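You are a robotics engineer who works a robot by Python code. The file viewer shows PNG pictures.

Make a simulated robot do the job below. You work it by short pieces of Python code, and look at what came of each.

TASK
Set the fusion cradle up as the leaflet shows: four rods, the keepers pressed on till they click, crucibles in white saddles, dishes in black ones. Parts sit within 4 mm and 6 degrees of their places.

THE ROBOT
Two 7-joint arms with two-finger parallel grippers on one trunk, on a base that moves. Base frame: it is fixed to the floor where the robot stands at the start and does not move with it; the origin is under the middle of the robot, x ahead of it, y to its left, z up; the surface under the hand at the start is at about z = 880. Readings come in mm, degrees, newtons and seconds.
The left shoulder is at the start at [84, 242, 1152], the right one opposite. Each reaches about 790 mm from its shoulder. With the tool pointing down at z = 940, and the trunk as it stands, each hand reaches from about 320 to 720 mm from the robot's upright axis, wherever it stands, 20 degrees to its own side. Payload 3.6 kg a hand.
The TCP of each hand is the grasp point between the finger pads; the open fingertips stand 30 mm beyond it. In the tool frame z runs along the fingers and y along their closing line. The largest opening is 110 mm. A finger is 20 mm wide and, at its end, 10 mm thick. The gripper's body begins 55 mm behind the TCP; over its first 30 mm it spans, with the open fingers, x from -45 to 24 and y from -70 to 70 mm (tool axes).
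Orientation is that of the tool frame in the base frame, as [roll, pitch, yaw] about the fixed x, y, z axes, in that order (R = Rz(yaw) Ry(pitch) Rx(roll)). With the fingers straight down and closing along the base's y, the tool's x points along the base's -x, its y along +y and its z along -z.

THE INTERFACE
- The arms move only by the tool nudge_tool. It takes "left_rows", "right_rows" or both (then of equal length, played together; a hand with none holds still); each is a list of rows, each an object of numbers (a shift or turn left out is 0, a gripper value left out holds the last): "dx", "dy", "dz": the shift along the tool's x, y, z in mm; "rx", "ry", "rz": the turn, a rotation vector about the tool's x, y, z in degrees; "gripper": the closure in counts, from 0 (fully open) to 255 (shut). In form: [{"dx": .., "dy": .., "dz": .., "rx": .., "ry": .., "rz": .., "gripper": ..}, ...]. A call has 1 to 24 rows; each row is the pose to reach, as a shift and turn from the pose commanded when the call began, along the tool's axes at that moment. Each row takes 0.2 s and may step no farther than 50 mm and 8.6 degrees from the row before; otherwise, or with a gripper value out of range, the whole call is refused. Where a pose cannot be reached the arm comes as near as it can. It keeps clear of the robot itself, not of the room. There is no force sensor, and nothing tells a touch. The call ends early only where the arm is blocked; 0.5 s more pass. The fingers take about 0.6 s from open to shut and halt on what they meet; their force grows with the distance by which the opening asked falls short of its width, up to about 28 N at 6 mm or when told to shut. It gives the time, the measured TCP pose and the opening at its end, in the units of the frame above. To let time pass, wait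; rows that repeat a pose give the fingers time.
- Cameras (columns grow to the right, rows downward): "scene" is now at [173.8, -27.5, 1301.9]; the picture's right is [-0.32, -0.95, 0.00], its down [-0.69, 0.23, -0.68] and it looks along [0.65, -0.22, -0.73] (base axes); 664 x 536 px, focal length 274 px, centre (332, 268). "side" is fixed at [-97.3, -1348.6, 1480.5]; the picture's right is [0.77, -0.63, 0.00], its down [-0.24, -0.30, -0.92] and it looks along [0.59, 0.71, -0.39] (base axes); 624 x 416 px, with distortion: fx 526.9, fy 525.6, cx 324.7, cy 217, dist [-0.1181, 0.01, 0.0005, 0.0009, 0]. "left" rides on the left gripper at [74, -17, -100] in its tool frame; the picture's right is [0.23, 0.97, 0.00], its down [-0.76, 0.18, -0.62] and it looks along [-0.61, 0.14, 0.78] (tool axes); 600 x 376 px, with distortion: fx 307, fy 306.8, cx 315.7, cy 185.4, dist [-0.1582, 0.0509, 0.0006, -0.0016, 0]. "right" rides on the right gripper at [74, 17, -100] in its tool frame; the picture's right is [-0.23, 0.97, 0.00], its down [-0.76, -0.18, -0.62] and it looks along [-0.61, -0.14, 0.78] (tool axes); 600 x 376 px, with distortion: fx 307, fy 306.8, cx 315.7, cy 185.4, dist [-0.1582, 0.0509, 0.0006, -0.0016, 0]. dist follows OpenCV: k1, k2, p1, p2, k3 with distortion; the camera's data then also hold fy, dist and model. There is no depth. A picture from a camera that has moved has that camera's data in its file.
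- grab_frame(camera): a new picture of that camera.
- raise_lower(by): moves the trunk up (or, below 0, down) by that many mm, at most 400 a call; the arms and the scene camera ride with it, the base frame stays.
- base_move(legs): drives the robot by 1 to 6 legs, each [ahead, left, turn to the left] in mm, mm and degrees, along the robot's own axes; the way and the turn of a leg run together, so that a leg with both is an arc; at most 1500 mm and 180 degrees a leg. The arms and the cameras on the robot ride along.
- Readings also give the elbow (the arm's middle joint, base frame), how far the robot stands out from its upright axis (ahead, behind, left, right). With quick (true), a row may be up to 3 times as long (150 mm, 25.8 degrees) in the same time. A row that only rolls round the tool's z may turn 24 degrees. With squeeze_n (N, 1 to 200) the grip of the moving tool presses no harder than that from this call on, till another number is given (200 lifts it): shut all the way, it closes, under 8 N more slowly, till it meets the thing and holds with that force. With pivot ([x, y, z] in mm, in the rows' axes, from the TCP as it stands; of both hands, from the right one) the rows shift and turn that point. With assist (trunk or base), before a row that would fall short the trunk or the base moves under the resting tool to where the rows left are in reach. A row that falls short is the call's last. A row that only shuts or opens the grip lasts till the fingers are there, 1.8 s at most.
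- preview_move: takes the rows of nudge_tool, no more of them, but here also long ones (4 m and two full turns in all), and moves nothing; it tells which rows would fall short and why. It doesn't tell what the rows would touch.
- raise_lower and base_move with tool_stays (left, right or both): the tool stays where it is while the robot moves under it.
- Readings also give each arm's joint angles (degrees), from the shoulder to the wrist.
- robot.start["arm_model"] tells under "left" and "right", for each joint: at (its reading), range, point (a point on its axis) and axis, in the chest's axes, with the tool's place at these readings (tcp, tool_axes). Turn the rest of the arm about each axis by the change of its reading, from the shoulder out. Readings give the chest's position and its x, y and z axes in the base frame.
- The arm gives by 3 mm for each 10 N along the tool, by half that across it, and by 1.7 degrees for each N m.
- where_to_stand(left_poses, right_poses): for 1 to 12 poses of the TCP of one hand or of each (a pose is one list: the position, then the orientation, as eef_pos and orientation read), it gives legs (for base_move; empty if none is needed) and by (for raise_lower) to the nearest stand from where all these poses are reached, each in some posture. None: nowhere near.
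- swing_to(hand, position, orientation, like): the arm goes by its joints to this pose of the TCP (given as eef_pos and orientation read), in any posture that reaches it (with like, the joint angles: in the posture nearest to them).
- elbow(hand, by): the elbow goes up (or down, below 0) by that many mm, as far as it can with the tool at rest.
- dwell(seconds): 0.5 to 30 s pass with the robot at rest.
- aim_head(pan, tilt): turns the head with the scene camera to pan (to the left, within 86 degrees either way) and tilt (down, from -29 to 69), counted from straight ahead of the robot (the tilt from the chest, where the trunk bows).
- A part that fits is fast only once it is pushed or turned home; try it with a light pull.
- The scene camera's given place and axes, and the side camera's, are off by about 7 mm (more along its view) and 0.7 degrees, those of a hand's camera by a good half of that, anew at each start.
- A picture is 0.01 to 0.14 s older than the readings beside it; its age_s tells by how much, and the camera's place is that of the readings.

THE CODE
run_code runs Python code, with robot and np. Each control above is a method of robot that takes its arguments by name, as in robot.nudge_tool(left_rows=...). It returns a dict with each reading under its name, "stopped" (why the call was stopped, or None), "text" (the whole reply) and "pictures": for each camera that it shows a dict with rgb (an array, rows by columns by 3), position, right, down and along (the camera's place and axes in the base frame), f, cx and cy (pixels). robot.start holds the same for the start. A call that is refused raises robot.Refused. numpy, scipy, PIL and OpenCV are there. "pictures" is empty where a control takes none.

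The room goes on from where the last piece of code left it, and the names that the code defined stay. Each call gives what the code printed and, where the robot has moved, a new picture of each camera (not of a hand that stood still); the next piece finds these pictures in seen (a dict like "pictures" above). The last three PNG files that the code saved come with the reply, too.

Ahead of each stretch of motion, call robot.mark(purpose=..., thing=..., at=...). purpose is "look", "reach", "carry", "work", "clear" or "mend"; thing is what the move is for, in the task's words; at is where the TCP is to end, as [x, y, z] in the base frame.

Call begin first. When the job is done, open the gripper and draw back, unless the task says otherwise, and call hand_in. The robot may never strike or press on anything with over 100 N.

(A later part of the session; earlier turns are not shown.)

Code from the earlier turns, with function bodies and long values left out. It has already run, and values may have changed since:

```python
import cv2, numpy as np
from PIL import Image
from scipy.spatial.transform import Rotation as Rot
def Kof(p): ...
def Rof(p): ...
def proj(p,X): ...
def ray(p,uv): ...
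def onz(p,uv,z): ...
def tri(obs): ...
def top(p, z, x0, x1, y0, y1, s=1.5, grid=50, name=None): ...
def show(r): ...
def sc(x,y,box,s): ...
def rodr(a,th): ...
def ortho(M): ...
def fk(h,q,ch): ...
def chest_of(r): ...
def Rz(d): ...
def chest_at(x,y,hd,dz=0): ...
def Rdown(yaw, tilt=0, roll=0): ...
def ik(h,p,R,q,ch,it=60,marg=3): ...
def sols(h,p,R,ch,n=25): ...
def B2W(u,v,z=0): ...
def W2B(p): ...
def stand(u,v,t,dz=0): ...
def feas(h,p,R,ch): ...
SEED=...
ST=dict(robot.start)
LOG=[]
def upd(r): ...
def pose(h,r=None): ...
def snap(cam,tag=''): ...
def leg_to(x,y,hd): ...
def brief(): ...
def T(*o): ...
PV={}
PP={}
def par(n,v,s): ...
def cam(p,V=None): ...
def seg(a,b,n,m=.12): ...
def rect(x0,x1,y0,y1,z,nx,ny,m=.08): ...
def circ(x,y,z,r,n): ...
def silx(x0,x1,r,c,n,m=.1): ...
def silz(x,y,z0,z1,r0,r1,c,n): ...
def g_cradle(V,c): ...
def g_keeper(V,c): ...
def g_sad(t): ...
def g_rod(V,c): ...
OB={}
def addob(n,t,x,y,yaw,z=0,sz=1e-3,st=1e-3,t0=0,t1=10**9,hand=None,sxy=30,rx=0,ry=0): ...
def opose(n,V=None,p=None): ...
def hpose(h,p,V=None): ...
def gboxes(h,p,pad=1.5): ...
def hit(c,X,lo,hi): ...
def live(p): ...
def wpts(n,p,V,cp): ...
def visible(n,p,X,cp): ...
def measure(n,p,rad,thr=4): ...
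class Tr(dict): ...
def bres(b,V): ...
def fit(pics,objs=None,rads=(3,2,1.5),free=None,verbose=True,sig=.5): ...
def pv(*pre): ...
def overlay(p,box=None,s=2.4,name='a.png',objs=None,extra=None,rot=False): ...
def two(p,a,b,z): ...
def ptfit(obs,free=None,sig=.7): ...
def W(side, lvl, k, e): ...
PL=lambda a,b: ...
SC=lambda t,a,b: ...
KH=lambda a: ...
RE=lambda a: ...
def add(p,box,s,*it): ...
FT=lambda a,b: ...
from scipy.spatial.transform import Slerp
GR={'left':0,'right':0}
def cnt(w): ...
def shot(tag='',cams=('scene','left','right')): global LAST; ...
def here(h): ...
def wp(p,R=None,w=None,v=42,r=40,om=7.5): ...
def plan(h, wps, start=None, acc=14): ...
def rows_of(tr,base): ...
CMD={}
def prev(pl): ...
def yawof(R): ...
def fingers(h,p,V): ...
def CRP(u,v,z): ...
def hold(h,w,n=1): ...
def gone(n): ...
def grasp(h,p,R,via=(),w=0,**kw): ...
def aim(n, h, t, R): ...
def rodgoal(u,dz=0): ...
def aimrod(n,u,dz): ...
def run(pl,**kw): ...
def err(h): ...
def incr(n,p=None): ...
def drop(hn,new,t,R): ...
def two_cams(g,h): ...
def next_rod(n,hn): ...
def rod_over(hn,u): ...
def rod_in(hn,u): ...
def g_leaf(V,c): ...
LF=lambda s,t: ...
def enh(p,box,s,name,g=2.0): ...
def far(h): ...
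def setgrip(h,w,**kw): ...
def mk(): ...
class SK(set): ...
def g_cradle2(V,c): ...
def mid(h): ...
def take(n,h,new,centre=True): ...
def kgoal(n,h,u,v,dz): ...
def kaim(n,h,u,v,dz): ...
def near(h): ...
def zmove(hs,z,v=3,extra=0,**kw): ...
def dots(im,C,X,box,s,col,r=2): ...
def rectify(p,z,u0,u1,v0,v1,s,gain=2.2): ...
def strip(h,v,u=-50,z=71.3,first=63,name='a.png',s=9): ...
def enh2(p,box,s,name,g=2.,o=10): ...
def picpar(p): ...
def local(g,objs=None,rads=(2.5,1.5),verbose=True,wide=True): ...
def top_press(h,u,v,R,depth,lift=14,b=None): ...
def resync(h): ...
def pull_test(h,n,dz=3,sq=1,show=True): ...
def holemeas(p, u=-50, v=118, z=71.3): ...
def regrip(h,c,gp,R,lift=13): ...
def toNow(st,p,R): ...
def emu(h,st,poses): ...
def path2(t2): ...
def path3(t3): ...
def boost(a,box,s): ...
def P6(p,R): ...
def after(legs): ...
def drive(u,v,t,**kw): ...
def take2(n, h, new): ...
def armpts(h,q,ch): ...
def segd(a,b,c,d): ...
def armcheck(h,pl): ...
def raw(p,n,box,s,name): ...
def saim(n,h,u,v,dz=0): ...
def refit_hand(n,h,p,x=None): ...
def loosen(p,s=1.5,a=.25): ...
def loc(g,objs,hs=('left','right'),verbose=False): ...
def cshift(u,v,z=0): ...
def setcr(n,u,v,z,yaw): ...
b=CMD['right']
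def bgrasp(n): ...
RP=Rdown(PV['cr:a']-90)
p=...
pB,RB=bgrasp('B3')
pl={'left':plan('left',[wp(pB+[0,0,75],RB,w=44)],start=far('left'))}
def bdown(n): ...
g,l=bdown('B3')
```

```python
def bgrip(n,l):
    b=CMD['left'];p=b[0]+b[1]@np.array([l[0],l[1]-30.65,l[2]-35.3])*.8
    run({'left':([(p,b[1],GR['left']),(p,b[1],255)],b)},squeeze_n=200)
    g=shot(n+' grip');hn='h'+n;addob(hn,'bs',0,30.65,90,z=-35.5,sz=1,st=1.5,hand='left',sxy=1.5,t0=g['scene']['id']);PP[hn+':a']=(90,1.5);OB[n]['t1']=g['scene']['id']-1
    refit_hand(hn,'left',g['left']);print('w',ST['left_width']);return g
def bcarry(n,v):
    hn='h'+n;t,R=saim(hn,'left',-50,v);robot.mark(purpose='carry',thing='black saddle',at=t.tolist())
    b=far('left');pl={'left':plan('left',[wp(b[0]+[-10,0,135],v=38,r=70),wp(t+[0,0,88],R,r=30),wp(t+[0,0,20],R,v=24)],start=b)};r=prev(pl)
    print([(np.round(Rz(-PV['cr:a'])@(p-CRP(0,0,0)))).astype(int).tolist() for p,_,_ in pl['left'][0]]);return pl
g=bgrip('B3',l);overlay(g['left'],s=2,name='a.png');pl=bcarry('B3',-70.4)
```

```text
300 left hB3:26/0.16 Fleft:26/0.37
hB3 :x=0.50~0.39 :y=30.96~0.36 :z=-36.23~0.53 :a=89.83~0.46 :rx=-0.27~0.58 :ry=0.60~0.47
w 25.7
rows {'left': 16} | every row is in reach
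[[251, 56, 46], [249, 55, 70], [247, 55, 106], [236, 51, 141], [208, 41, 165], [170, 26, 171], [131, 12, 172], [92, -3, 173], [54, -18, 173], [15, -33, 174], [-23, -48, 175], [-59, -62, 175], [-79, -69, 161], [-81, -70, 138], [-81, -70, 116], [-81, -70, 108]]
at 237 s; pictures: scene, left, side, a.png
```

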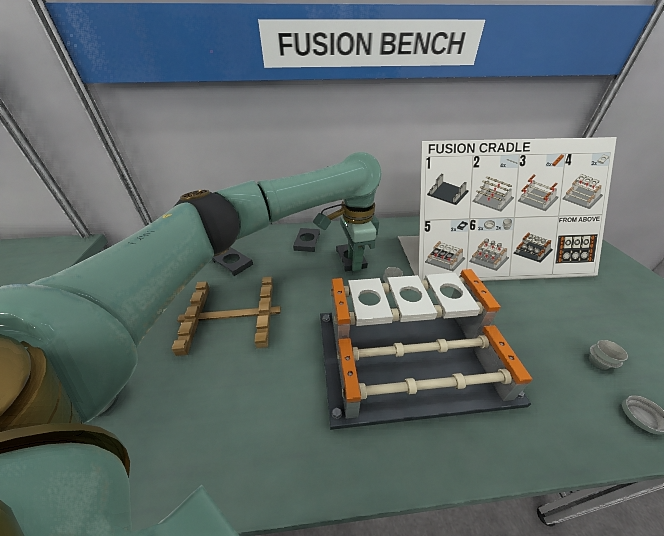

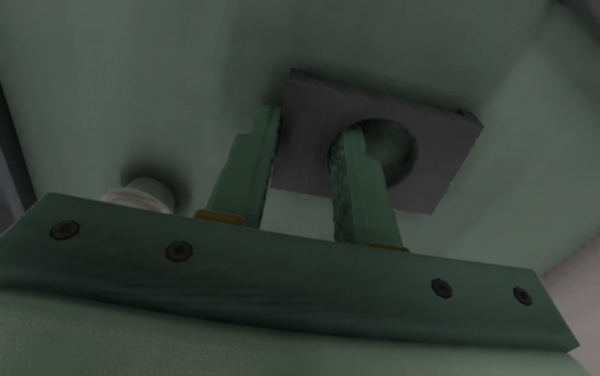

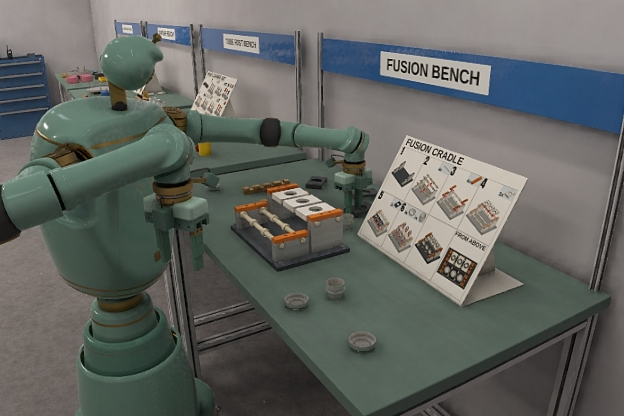

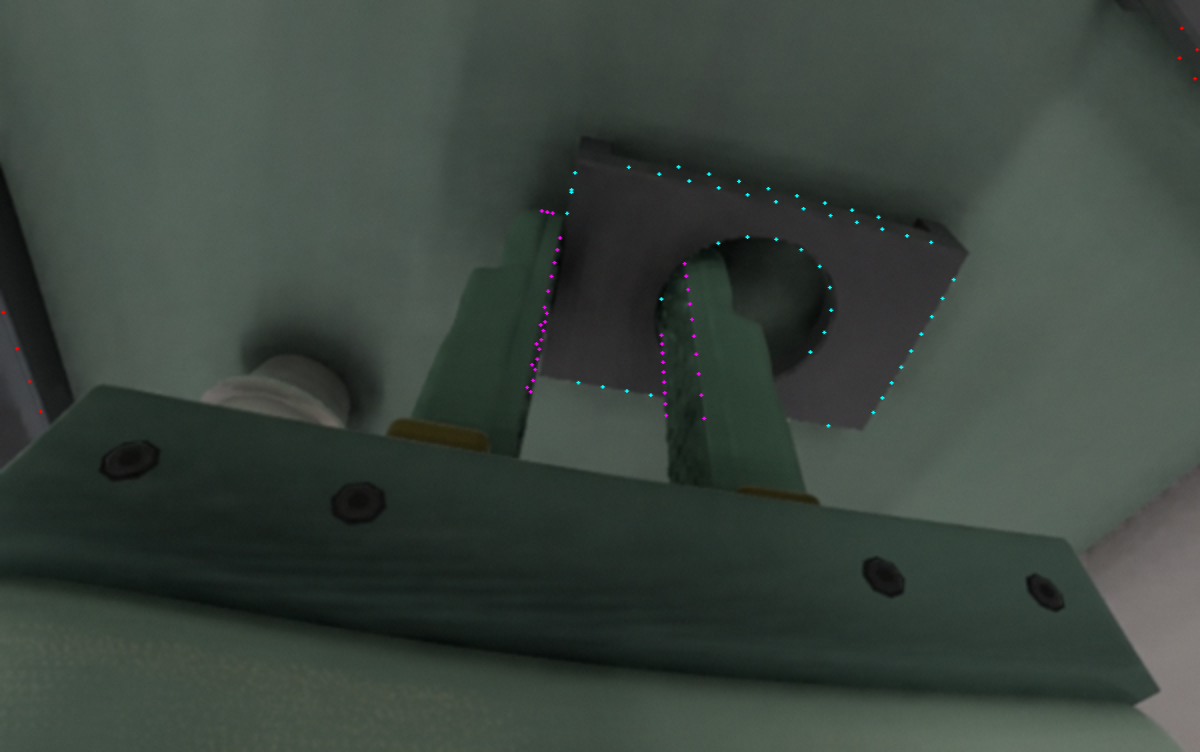

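```python
run(pl)
g=shot('b3 over');loc(g,['hB3'],['left'],True);pv('hB3');l,e=incr('hB3');err('left');overlay(g['left'],s=2,name='a.png');overlay(g['scene'],box=(380,280,560,420),s=6,name='b.png')
```

```text
302 scene cr:105/0.21 B2:29/0.23 R1:64/0.19 R2:54/0.15 R3:13/0.43 R4:14/0.40 KL:63/0.21 KR3:7/0.45 KLH:64/0.22 WM:58/0.14 WL:79/0.19
303 left cr:10/0.18 R1:13/0.49 R2:19/0.24 R3:7/0.06 R4:3/0.30 KR3:14/0.37 KRH:18/0.28 WM:15/0.28 WR:62/0.23 hB3:27/0.17 Fleft:35/0.29
hB3 :x=0.41~0.23 :y=31.08~0.19 :z=-35.93~0.29 :a=90.21~0.33 :rx=0.06~0.45 :ry=0.28~0.42
hB3 in cradle u,v,z [-50.7  -69.16  72.25] rx,ry,yaw [ 0.22 -0.29  0.57]
left at [ 549.6 -341.8  988.2] yaw -98.33 err [-0.62  1.24  0.26][-0.11  0.04  0.19] vs TC [-1.62  0.29 -0.04][-0.11  0.04  0.19] read-cam [1.7 1.1 0.5] w 25.7 q [103, 16, -88, 98, 130, -114, 74] chest z 1153.1 t 241.0
at 241 s; pictures: scene, left, side, a.png, b.png
```

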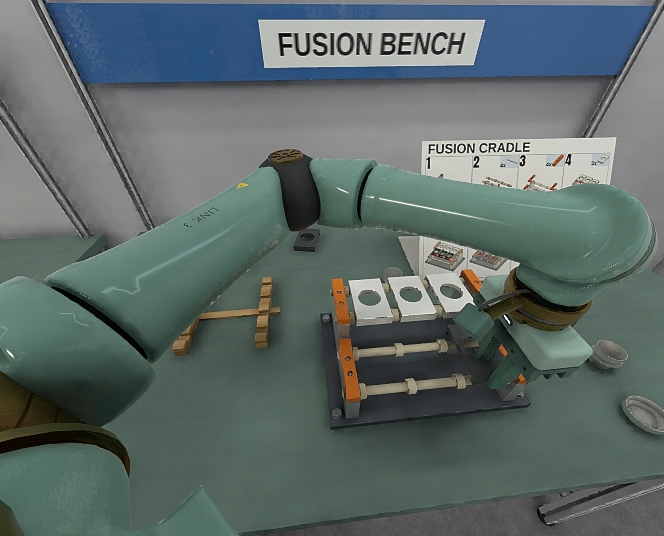

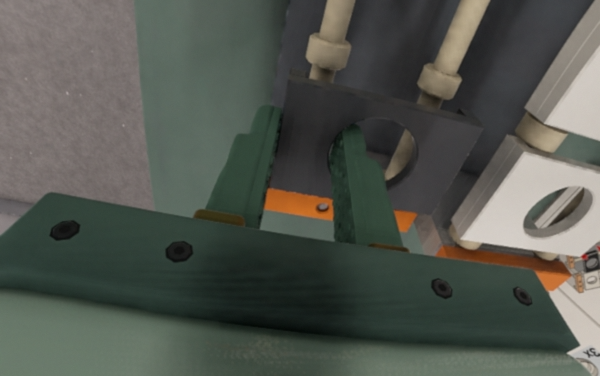

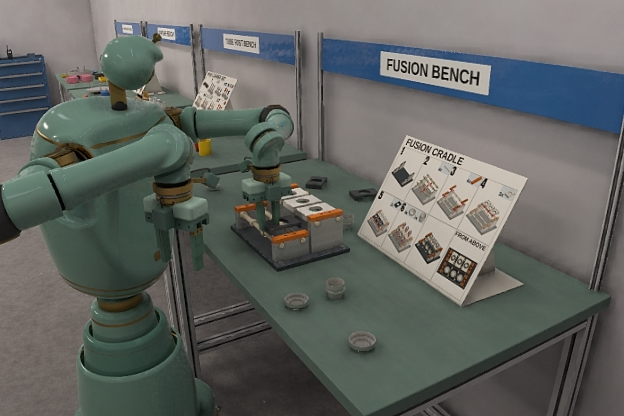

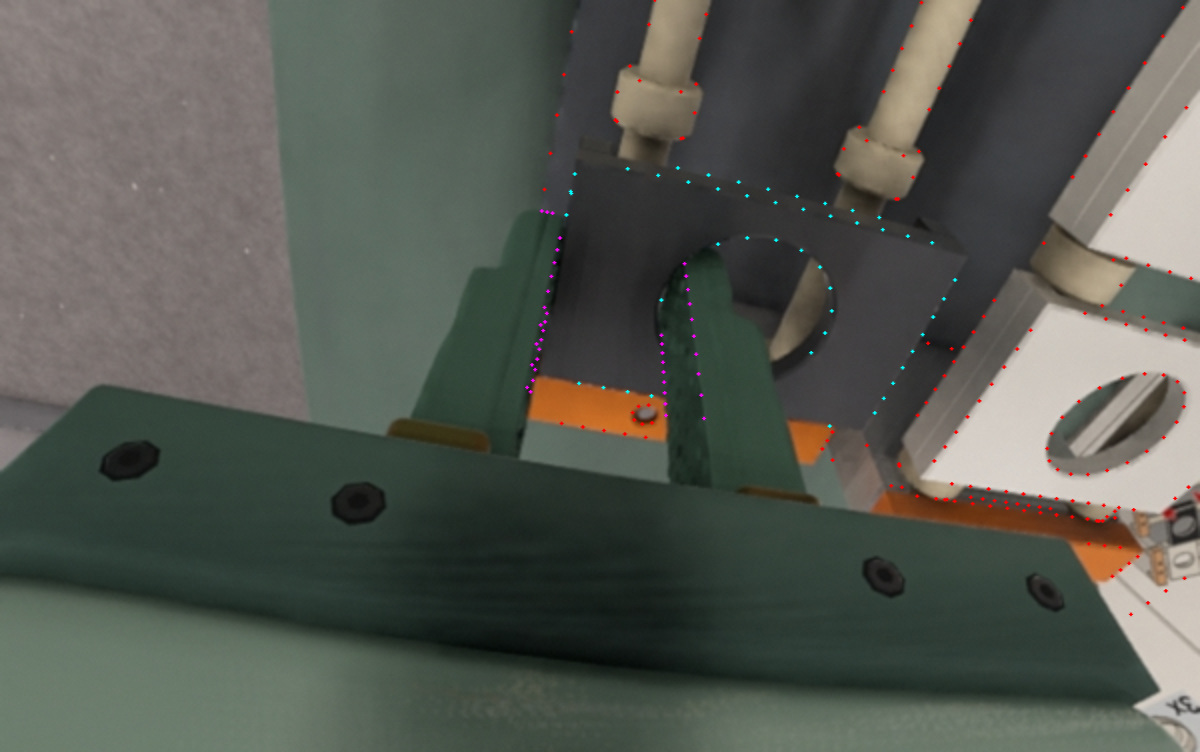

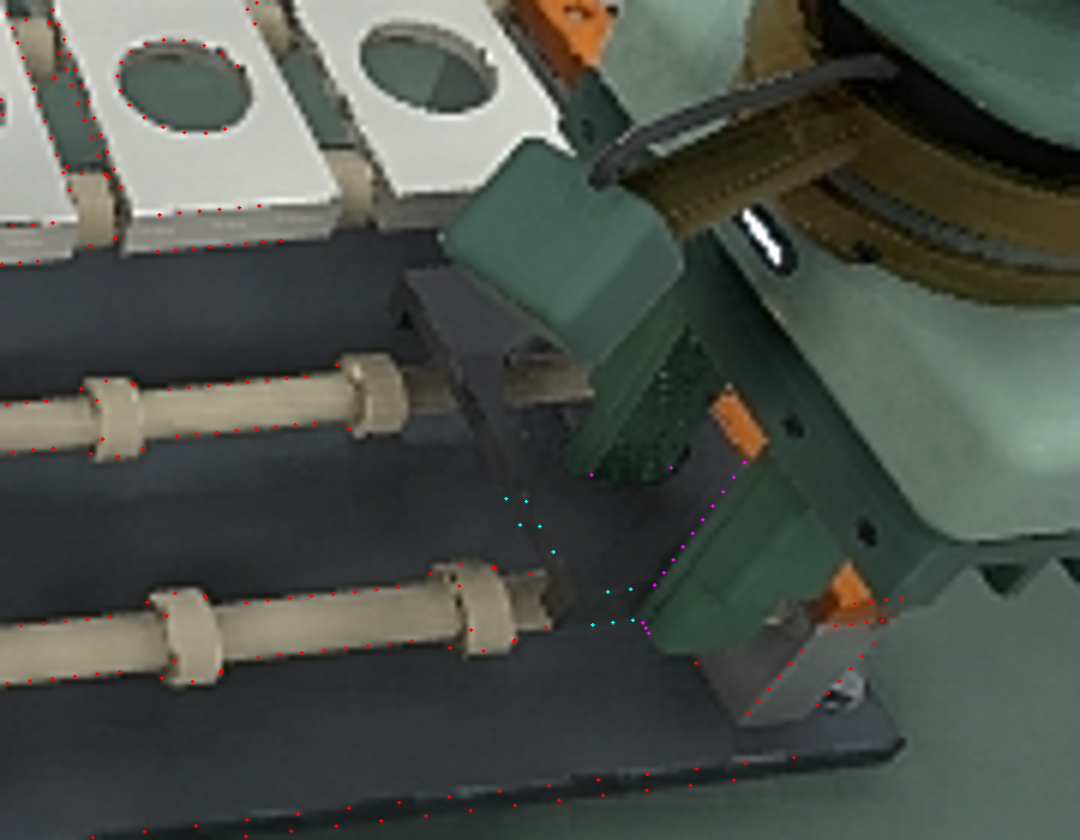

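```python
def bset(n,v,l,e,k=.85):
    b=CMD['left'];yaw=(e[2]+90)%180-90;R=Rz(-yaw*.7)@b[1];gp=b[0]+cshift((-49.9-l[0])*k,(v-l[1])*k+np.radians(yaw*.7)*31,51.7-l[2]);h=l[2]-51.7
    run({'left':([(gp+[0,0,z],R,255) for z in(h-2.5,h*.55,h*.3,2.3,.1)],b)})
    g=shot(n+' down');loc(g,['h'+n],['left']);l,e=incr('h'+n);err('left');return g,l,e
g,l,e=bset('B3',-70.4,l,e);overlay(g['left'],s=2,name='a.png')
```

```text
hB3 in cradle u,v,z [-49.06 -71.41  52.26] rx,ry,yaw [ 0.42 -0.09 -0.15]
left at [ 550.8 -344.   968.4] yaw -98.77 err [0.06 0.01 0.9 ][0.07 0.1  0.14] vs TC [-0.94 -0.94  0.6 ][0.07 0.1  0.14] read-cam [ 0.9  0.7 -1.8] w 25.7 q [100, 16, -89, 98, 126, -112, 73] chest z 1153.1 t 242.1
at 242 s; pictures: scene, left, side, a.png
```

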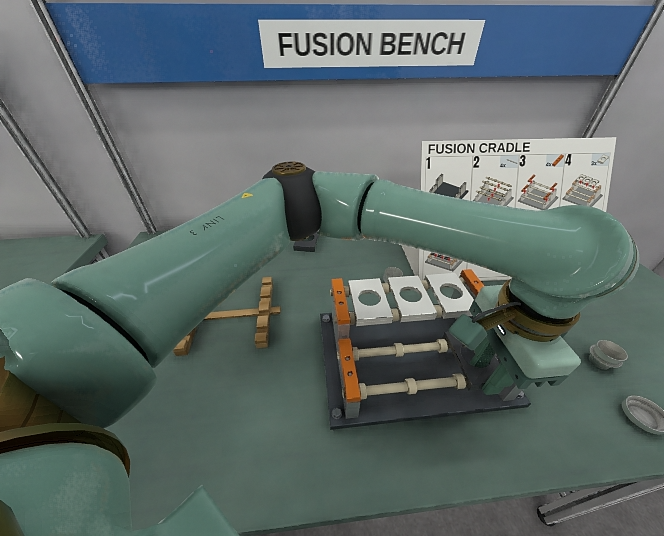

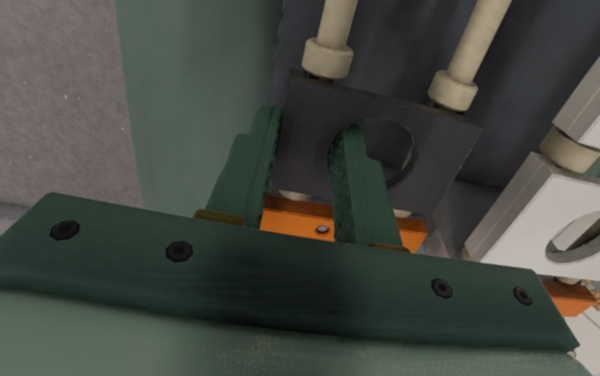

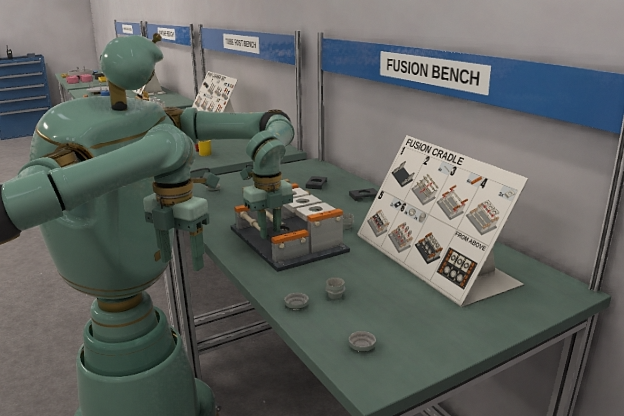

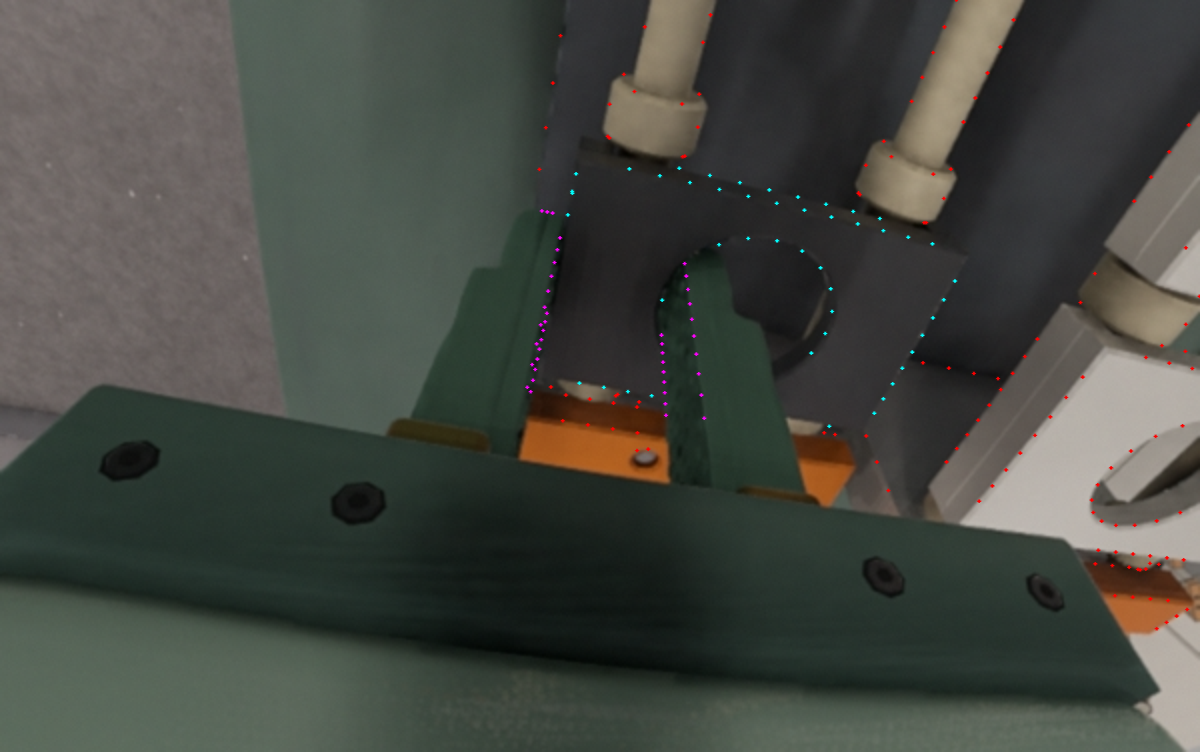

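```python
def brelease(n,new,v,l):
    b=CMD['left'];p=b[0]+cshift((-49.9-l[0])*.8,(v-l[1])*.8,min(0,51.7-l[2]))
    robot.mark(purpose='clear',thing='black saddle',at=(p+[0,0,80]).tolist())
    run({'left':([(p,b[1],255),(p,b[1],cnt(41))],b)});drop('h'+n,new,CRP(-49.9,v,51.7),Rz(PV['cr:a']))
def bnext(n,chk):
    pB,RB=bgrasp(n);robot.mark(purpose='reach',thing='black saddle',at=pB.tolist());b=far('left');p0=CMD['left'][0]
    via=p0+(pB-p0)*.68;via[2]=1040
    pl={'left':plan('left',[wp(b[0]+[0,0,78],v=32,r=30),wp(via,r=90),wp(pB+[0,0,75],RB,w=44)],start=b)}
    sl=Slerp([0,1],Rot.from_matrix([b[1],RB]));pl={'left':plan('left',[wp(b[0]+[0,0,78],v=32,r=30),wp(via,sl(.7).as_matrix(),r=90),wp(pB+[0,0,75],RB,w=44)],start=b)}
    r=prev(pl);assert 'every row' in r['text'];run(pl)
    g=shot(n+' pre');loc(g,[n]+chk,['left'],True);pv(n);[incr(c) for c in chk];err('left');return g
brelease('B3','BR',-70.4,l)
g=bnext('B2',['BR']);overlay(g['left'],s=2,name='a.png');overlay(g['scene'],box=(320,260,560,440),s=5,name='b.png',objs=['BR'])
```

```text
rows {'left': 17} | every row is in reach
308 scene cr:140/0.24 B1:77/0.10 B2:72/0.18 R1:63/0.16 R2:64/0.15 R3:21/0.46 R4:15/0.49 KL:64/0.22 KR3:64/0.17 KRH:64/0.14 KLH:63/0.24 WM:74/0.12 WL:79/0.19 WR:76/0.11 BR:70/0.21
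309 left cr:5/0.09 B2:42/0.24 Fleft:42/0.26
B2 :x=1033.81~0.42 :y=-177.54~0.36 :a=-22.02~0.41
BR in cradle u,v,z [-49.61 -70.49  51.93] rx,ry,yaw [ 0.39 -0.21  0.72]
left at [1004.1 -165.2  990.7] yaw -111.75 err [-1.33  0.81 -0.15][0.19 0.22 0.3 ] vs TC [-2.33 -0.14 -0.45][0.19 0.22 0.3 ] read-cam [ 0.6 -0.2 -1.4] w 43.3 q [92, 48, -64, 51, 119, -128, -14] chest z 1150.8 t 246.7
at 247 s; pictures: scene, left, side, a.png, b.png
```

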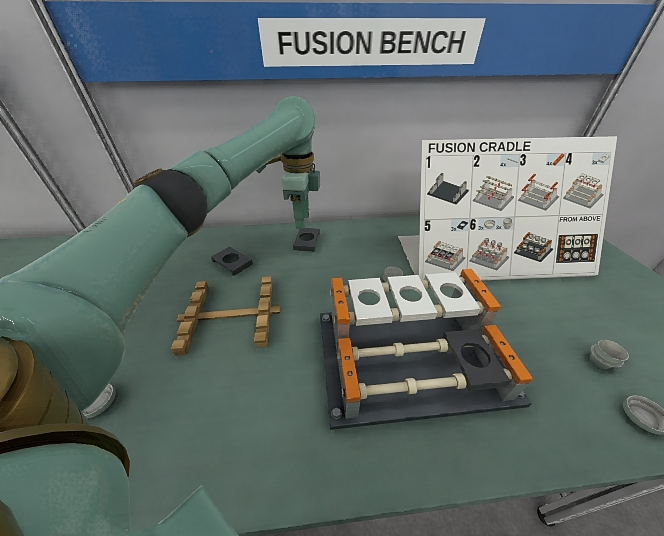

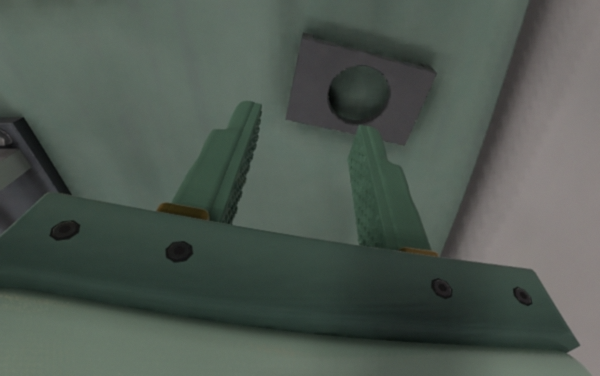

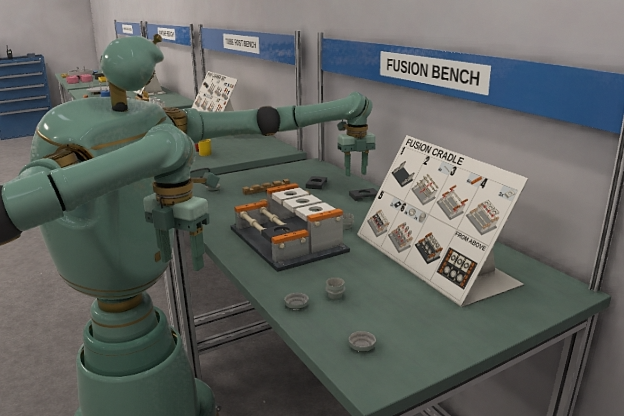

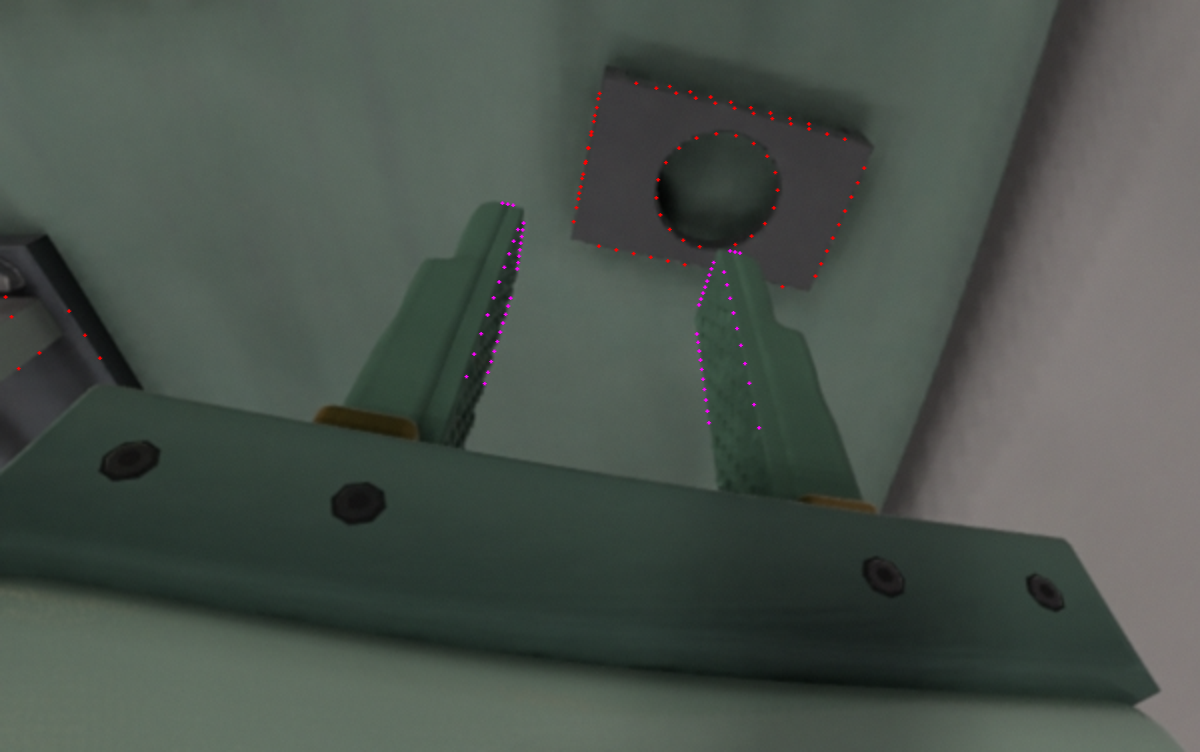

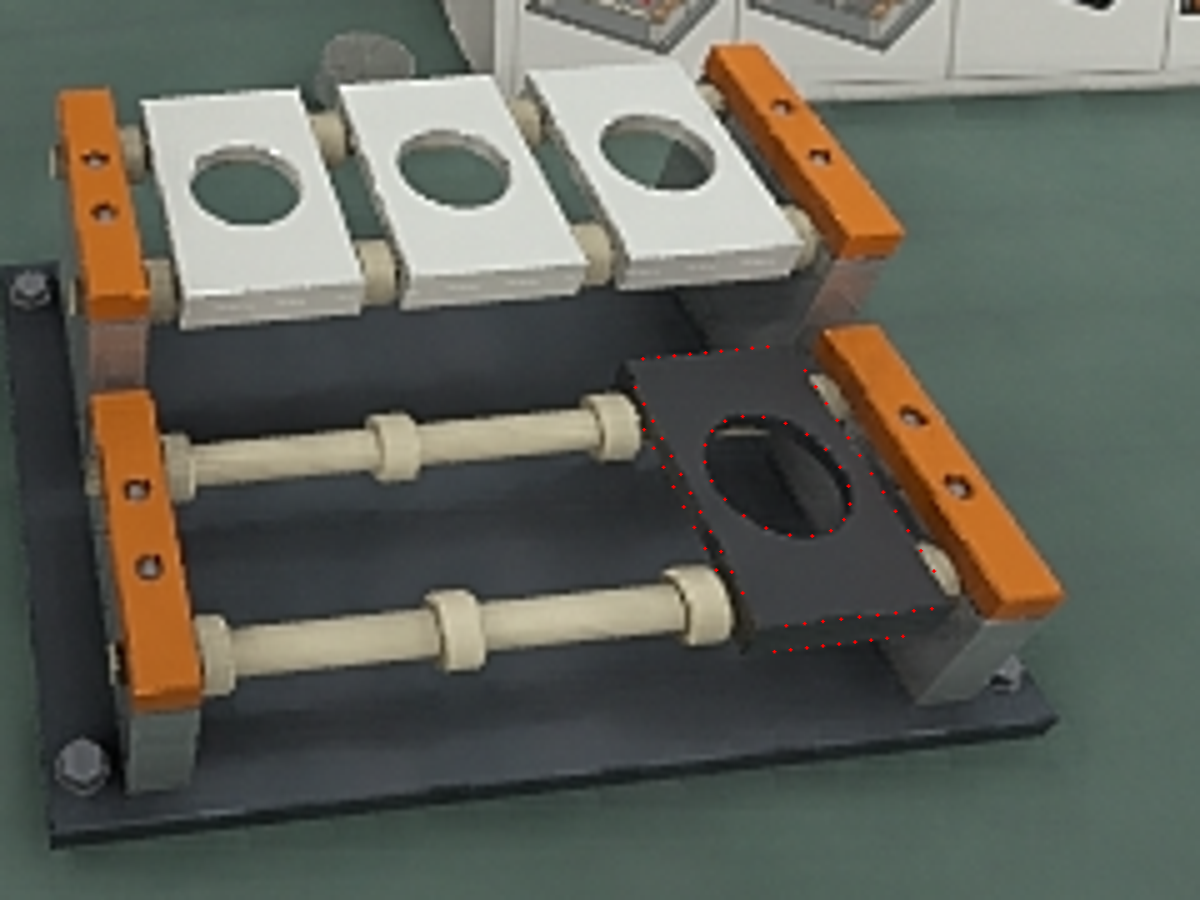

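```python
def bfetch(n,v):
    g,l=bdown(n);assert abs(l[0])<3.5 and abs(l[1]-30.65)<4 and abs(l[2]-35.5)<3.5
    g=bgrip(n,l);assert 24.5<ST['left_width']<27
    pl=bcarry(n,v);run(pl)
    g=shot(n+' over');loc(g,['h'+n],['left'],True);pv('h'+n);l,e=incr('h'+n);err('left');overlay(g['left'],s=2,name='a.png');return g,l,e
g,l,e=bfetch('B2',-.6)
```

```text
312 left B2:30/0.22 Fleft:42/0.23
left at [1006.9 -167.1  916.4] yaw -112.52 err [ 1.48 -1.02  0.57][-0.26 -0.12 -0.5 ] vs TC [-0.47 -1.3   0.19][-0.07  0.1  -0.2 ] read-cam [-0.5  0.4 -0.7] w 41.3 q [84, 48, -62, 50, 110, -115, -22] chest z 1150.8 t 248.3
B2 in tool [ 0.77 28.76 36.17]
315 left hB2:28/0.24 Fleft:30/0.63
hB2 :x=-0.55~0.35 :y=30.85~0.22 :z=-35.28~0.41 :a=89.99~0.50 :rx=-0.25~0.54 :ry=0.47~0.47
w 25.7
rows {'left': 19} | every row is in reach
[[341, 174, 45], [339, 174, 68], [337, 173, 102], [328, 170, 137], [303, 160, 163], [267, 145, 171], [230, 130, 171], [193, 114, 172], [156, 98, 172], [119, 83, 172], [81, 67, 173], [44, 52, 173], [7, 36, 174], [-30, 20, 174], [-63, 6, 173], [-79, -1, 158], [-81, -1, 135], [-81, -1, 115], [-81, -1, 107]]
317 scene cr:104/0.19 B1:20/0.07 R1:40/0.20 R2:16/0.22 R3:9/1.19 R4:9/0.49 KL:64/0.24 KR3:8/0.30 KLH:64/0.19 WL:34/0.25 BR:13/0.33 hB2:14/0.17
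318 left cr:3/0.98 R1:12/0.25 R2:17/0.19 R3:4/1.20 WM:62/0.25 WL:15/0.24 WR:12/0.52 hB2:3/0.19
hB2 :x=-0.44~0.37 :y=30.60~0.29 :z=-35.34~0.41 :a=90.01~0.47 :rx=-0.04~1.30 :ry=-0.58~0.71
hB2 in cradle u,v,z [-50.33  -0.32  72.84] rx,ry,yaw [ 0.16 -1.01  0.03]
left at [ 560.9 -274.6  988.3] yaw -98.66 err [0.   0.42 1.23][-0.04  0.05  0.02] vs TC [-1.   -0.53  0.93][-0.04  0.05  0.02] read-cam [ 0.5  0.5 -1.2] w 0.0 q [103, 26, -88, 115, 130, -112, 80] chest z 1156.4 t 253.2
at 253 s; pictures: scene, left, side, a.png
```

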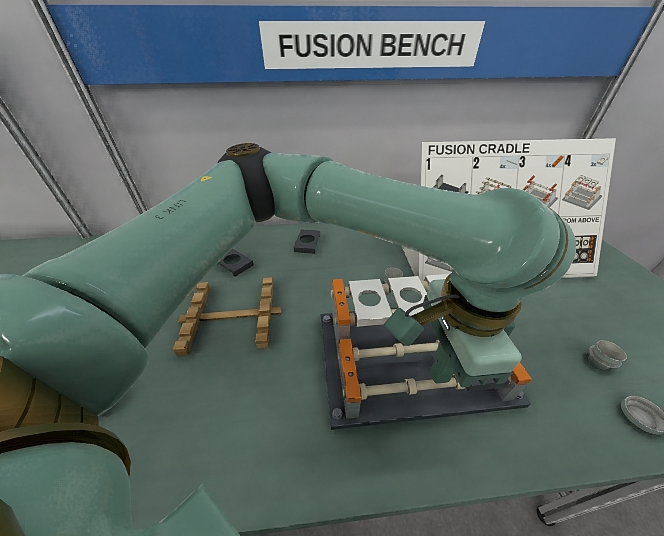

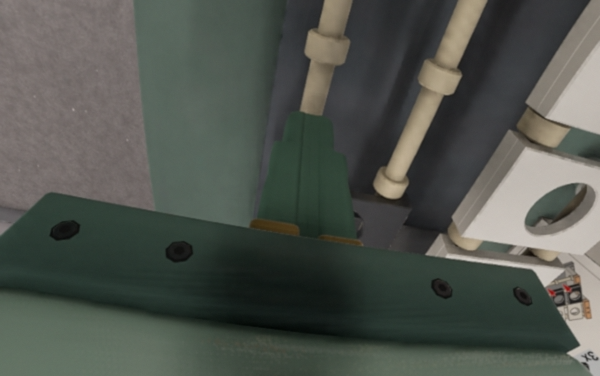

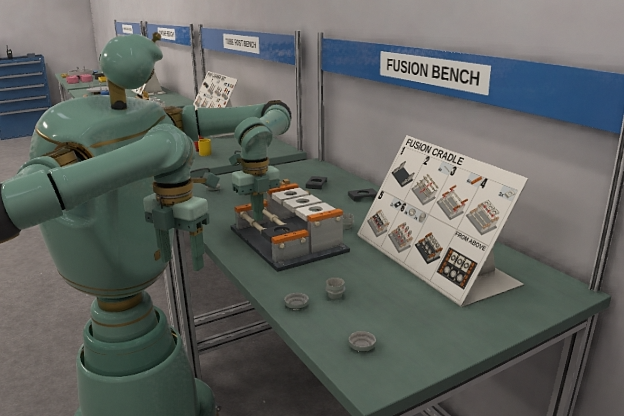

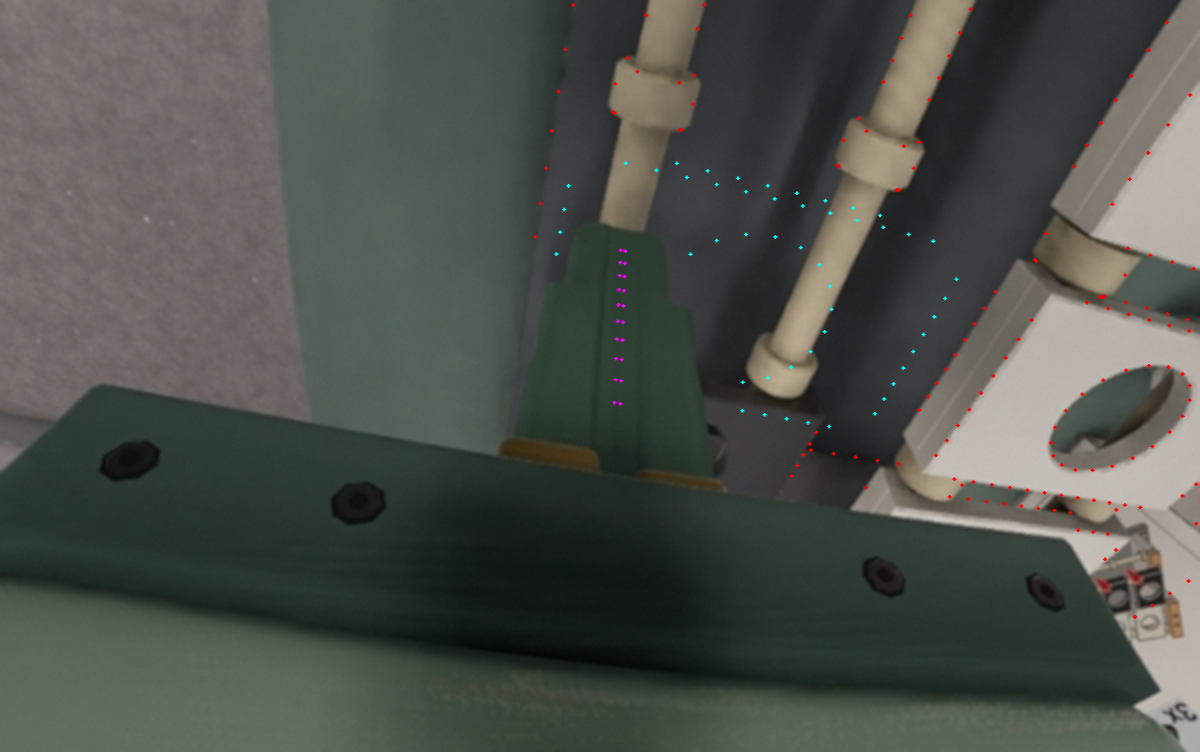

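```python
gone('hB2');old=(PV['B2:x'],PV['B2:y'],PV['B2:a'])
addob('B2b','bs',*old,t0=g['scene']['id'])
fit([g['scene']],objs=['B2b'],rads=(5,3,2,1.5),free=lambda k:k.startswith('B2b:'));pv('B2b');print(old)
overlay(g['scene'],box=(200,210,360,290),s=7,name='b.png',objs=['B2b'])
ims=[np.array(Image.fromarray(LOG[i]['rgb']).crop((220,40,500,260)).resize((700,550),Image.BICUBIC)).astype(float) for i in(297,300,312,315)]
ims=[(np.clip(i/130,0,1)**.8*255).astype(np.uint8) for i in ims]
Image.fromarray(np.vstack([np.hstack(ims[:2]),np.hstack(ims[2:])])).save('a.png')
```

```text
317 scene B2b:57/0.13
B2b :x=1029.77~0.45 :y=-176.60~0.35 :a=-21.54~1.20
(np.float64(1033.8057305105579), np.float64(-177.54010776554586), np.float64(-22.01577222224769))
at 253 s; pictures: b.png, a.png
```

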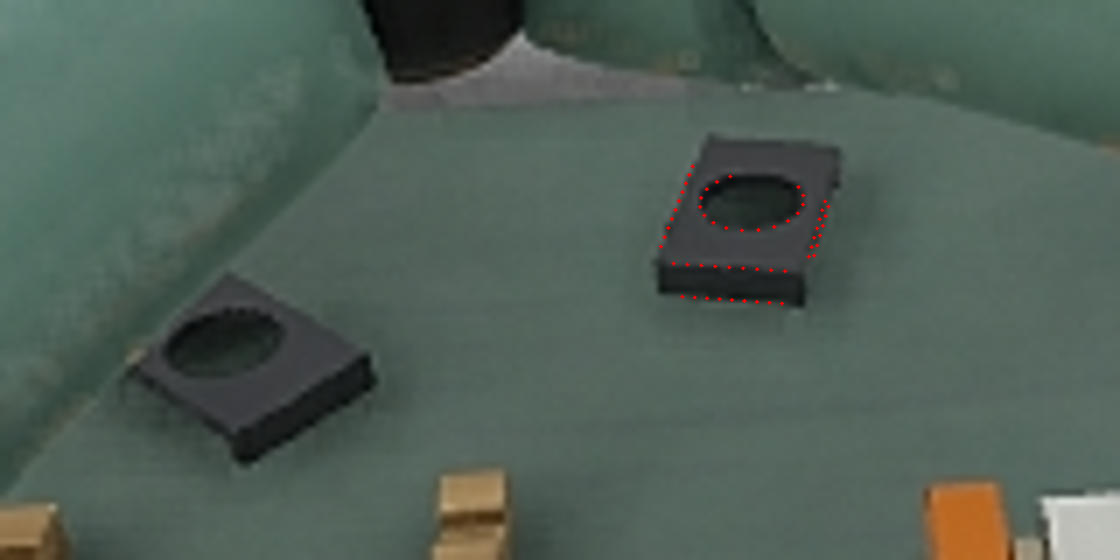

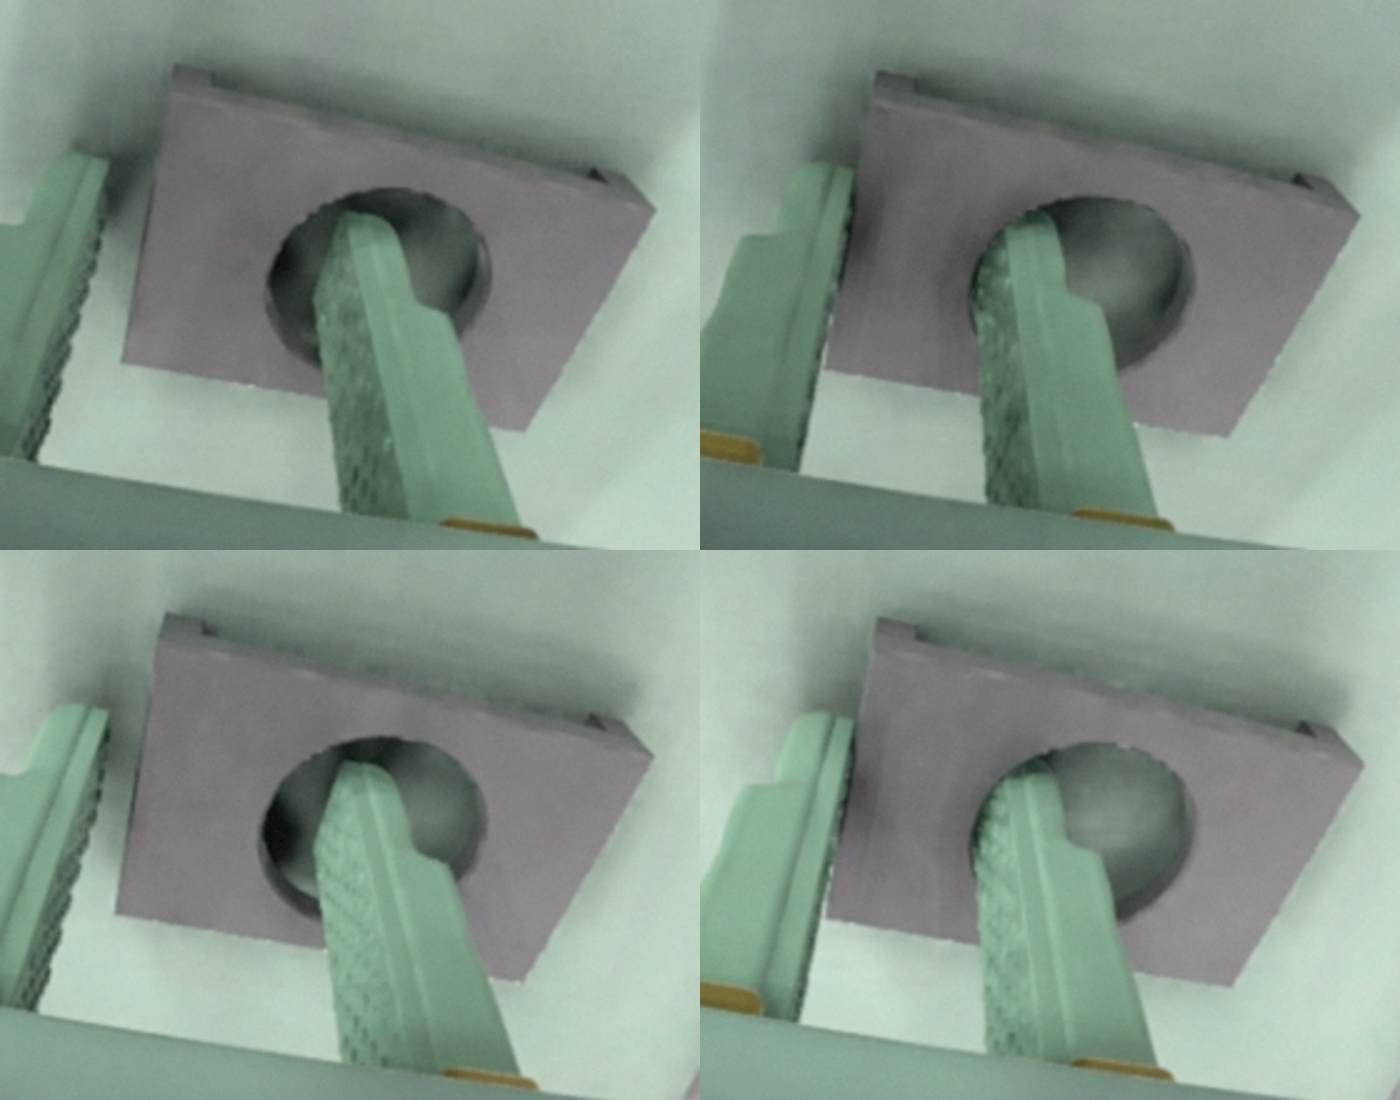

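```python
def wgrasp(n):
    t,R=opose(n);return t-5*R[:,0]+[0,0,37.5],Rdown(PV[n+':a']+180)
pB,RB=wgrasp('B2b');robot.mark(purpose='mend',thing='black saddle',at=pB.tolist())
b=far('left');p0=b[0];via=p0+(pB-p0)*.68;via[2]=1040;sl=Slerp([0,1],Rot.from_matrix([b[1],RB]))
pl={'left':plan('left',[wp(b[0]+[0,0,58],v=32,r=30),wp(via,sl(.7).as_matrix(),r=90,w=60),wp(pB+[0,0,70],RB,w=80)],start=b)}
r=prev({'left':(pl['left'][0]+[(pB,RB,cnt(80))],b)})
if 'every row' in r['text']:
    run(pl);g=shot('b2b pre');loc(g,['B2b'],['left'],True);pv('B2b');err('left');overlay(g['left'],s=2,name='a.png')
```

```text
rows {'left': 19} | every row is in reach
320 scene cr:142/0.25 B1:62/0.09 R1:64/0.15 R2:64/0.17 R3:21/0.40 R4:19/0.41 KL:64/0.20 KR3:64/0.14 KRH:64/0.11 KLH:64/0.23 WM:73/0.13 WL:79/0.21 WR:78/0.09 BR:71/0.22 B2b:78/0.15
321 left B1:38/0.36 B2b:38/0.46 Fleft:47/0.22
B2b :x=1029.85~0.40 :y=-177.10~0.32 :a=-23.23~0.46
left at [1024.5 -174.5  987.9] yaw 158.42 err [-0.63  0.31  0.08][-0.26  0.45 -0.04] vs TC [-1.63 -0.64 -0.22][-0.26  0.45 -0.04] read-cam [-0.2  1.9 -1. ] w 78.9 q [89, 38, -40, 36, 98, -133, -112] chest z 1154.8 t 257.2
at 257 s; pictures: scene, left, side, a.png
```

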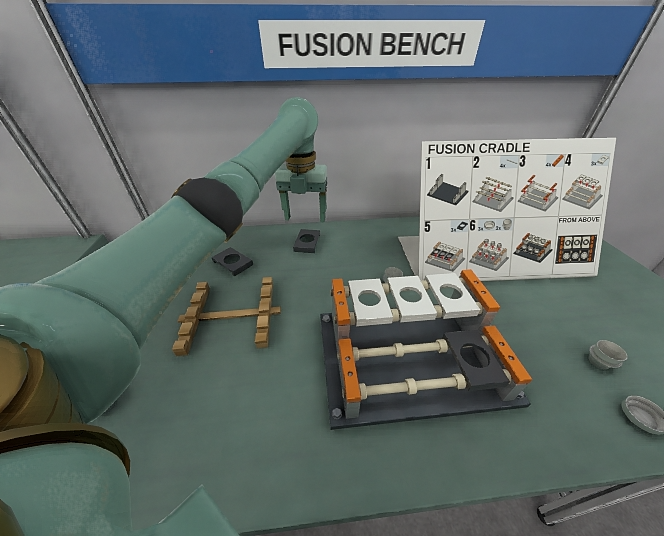

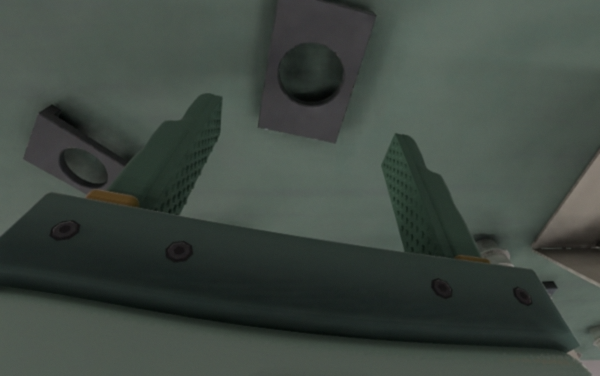

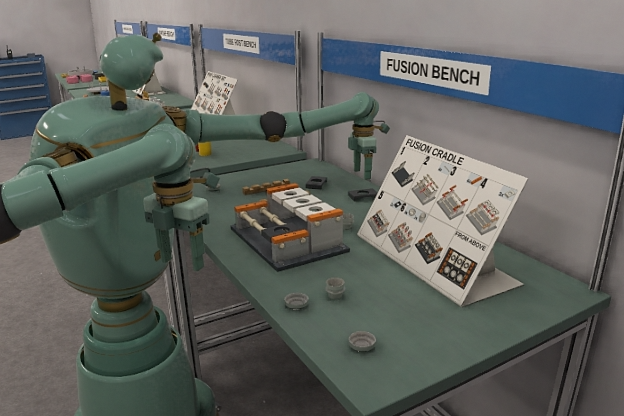

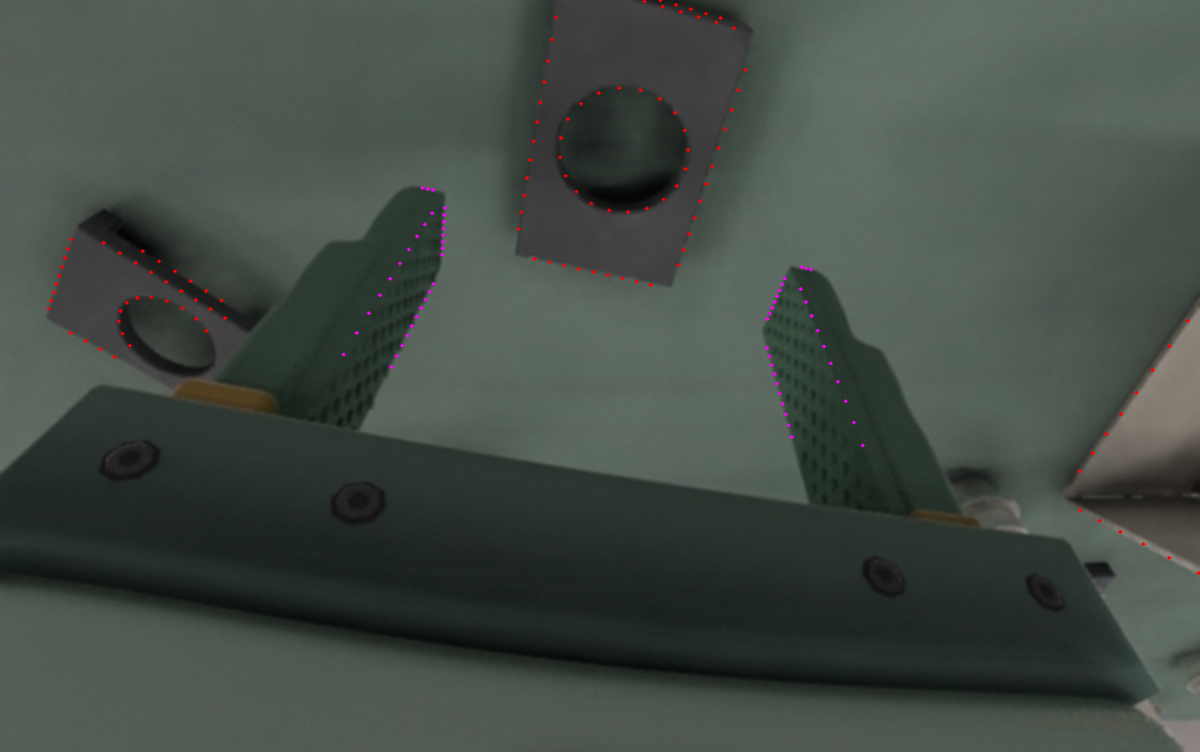

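```python
n='B2b';pB,RB=wgrasp(n);pB=pB+[0,0,-1]
run({'left':plan('left',[wp(pB+[0,0,25],RB,v=25),wp(pB,RB,w=70,v=14)],start=mid('left'))})
g=shot(n+' at');loosen(g['left'],1.1,.2);fit([g['left']],objs=[n,'Fleft'],rads=(6,4,2.5,1.5),free=lambda k:k.startswith('p%d.'%g['left']['id']));err('left')
tp,tR=here('left');l=tR.T@(opose(n)[0]-tp);print(n,'in tool',l.round(2));assert abs(l[1])<4 and abs(l[2]-37)<3
b=CMD['left'];p=b[0]+b[1]@np.array([0,l[1],l[2]-36.5])*.8
run({'left':([(p,b[1],GR['left']),(p,b[1],255)],b)},squeeze_n=200);print('w',ST['left_width'])
OB[n]['t1']=len(LOG)-1
b=CMD['left'];run({'left':([(b[0]+[0,0,z],b[1],255) for z in(4,14,26,32)],b)})
g=shot('b2b lifted');addob('hB2b','bs',-5,0,180,z=-36.5,sz=1,st=1.5,hand='left',sxy=1.5,t0=g['scene']['id']);PP['hB2b:a']=(180,1.5)
refit_hand('hB2b','left',g['left']);print('w',ST['left_width']);overlay(g['left'],s=2,name='a.png')
```

```text
324 left B2b:41/0.43 Fleft:42/0.28
left at [1026.6 -175.9  917.6] yaw 156.44 err [ 1.33 -0.74  0.73][ 0.03 -0.38 -0.33] vs TC [-0.54 -1.86  0.46][-0.23  0.07 -0.37] read-cam [-0.4  0.1 -1.9] w 70.0 q [81, 37, -41, 35, 91, -120, -122] chest z 1154.8 t 258.6
B2b in tool [ 3.26 -0.06 37.25]
w 55.7
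327 left hB2b:38/0.15 Fleft:30/0.27
hB2b :x=-4.43~0.16 :y=-0.03~0.12 :z=-35.95~0.25 :a=180.99~0.16 :rx=-0.37~0.49 :ry=0.58~0.27
w 55.7
at 261 s; pictures: scene, left, side, a.png
```

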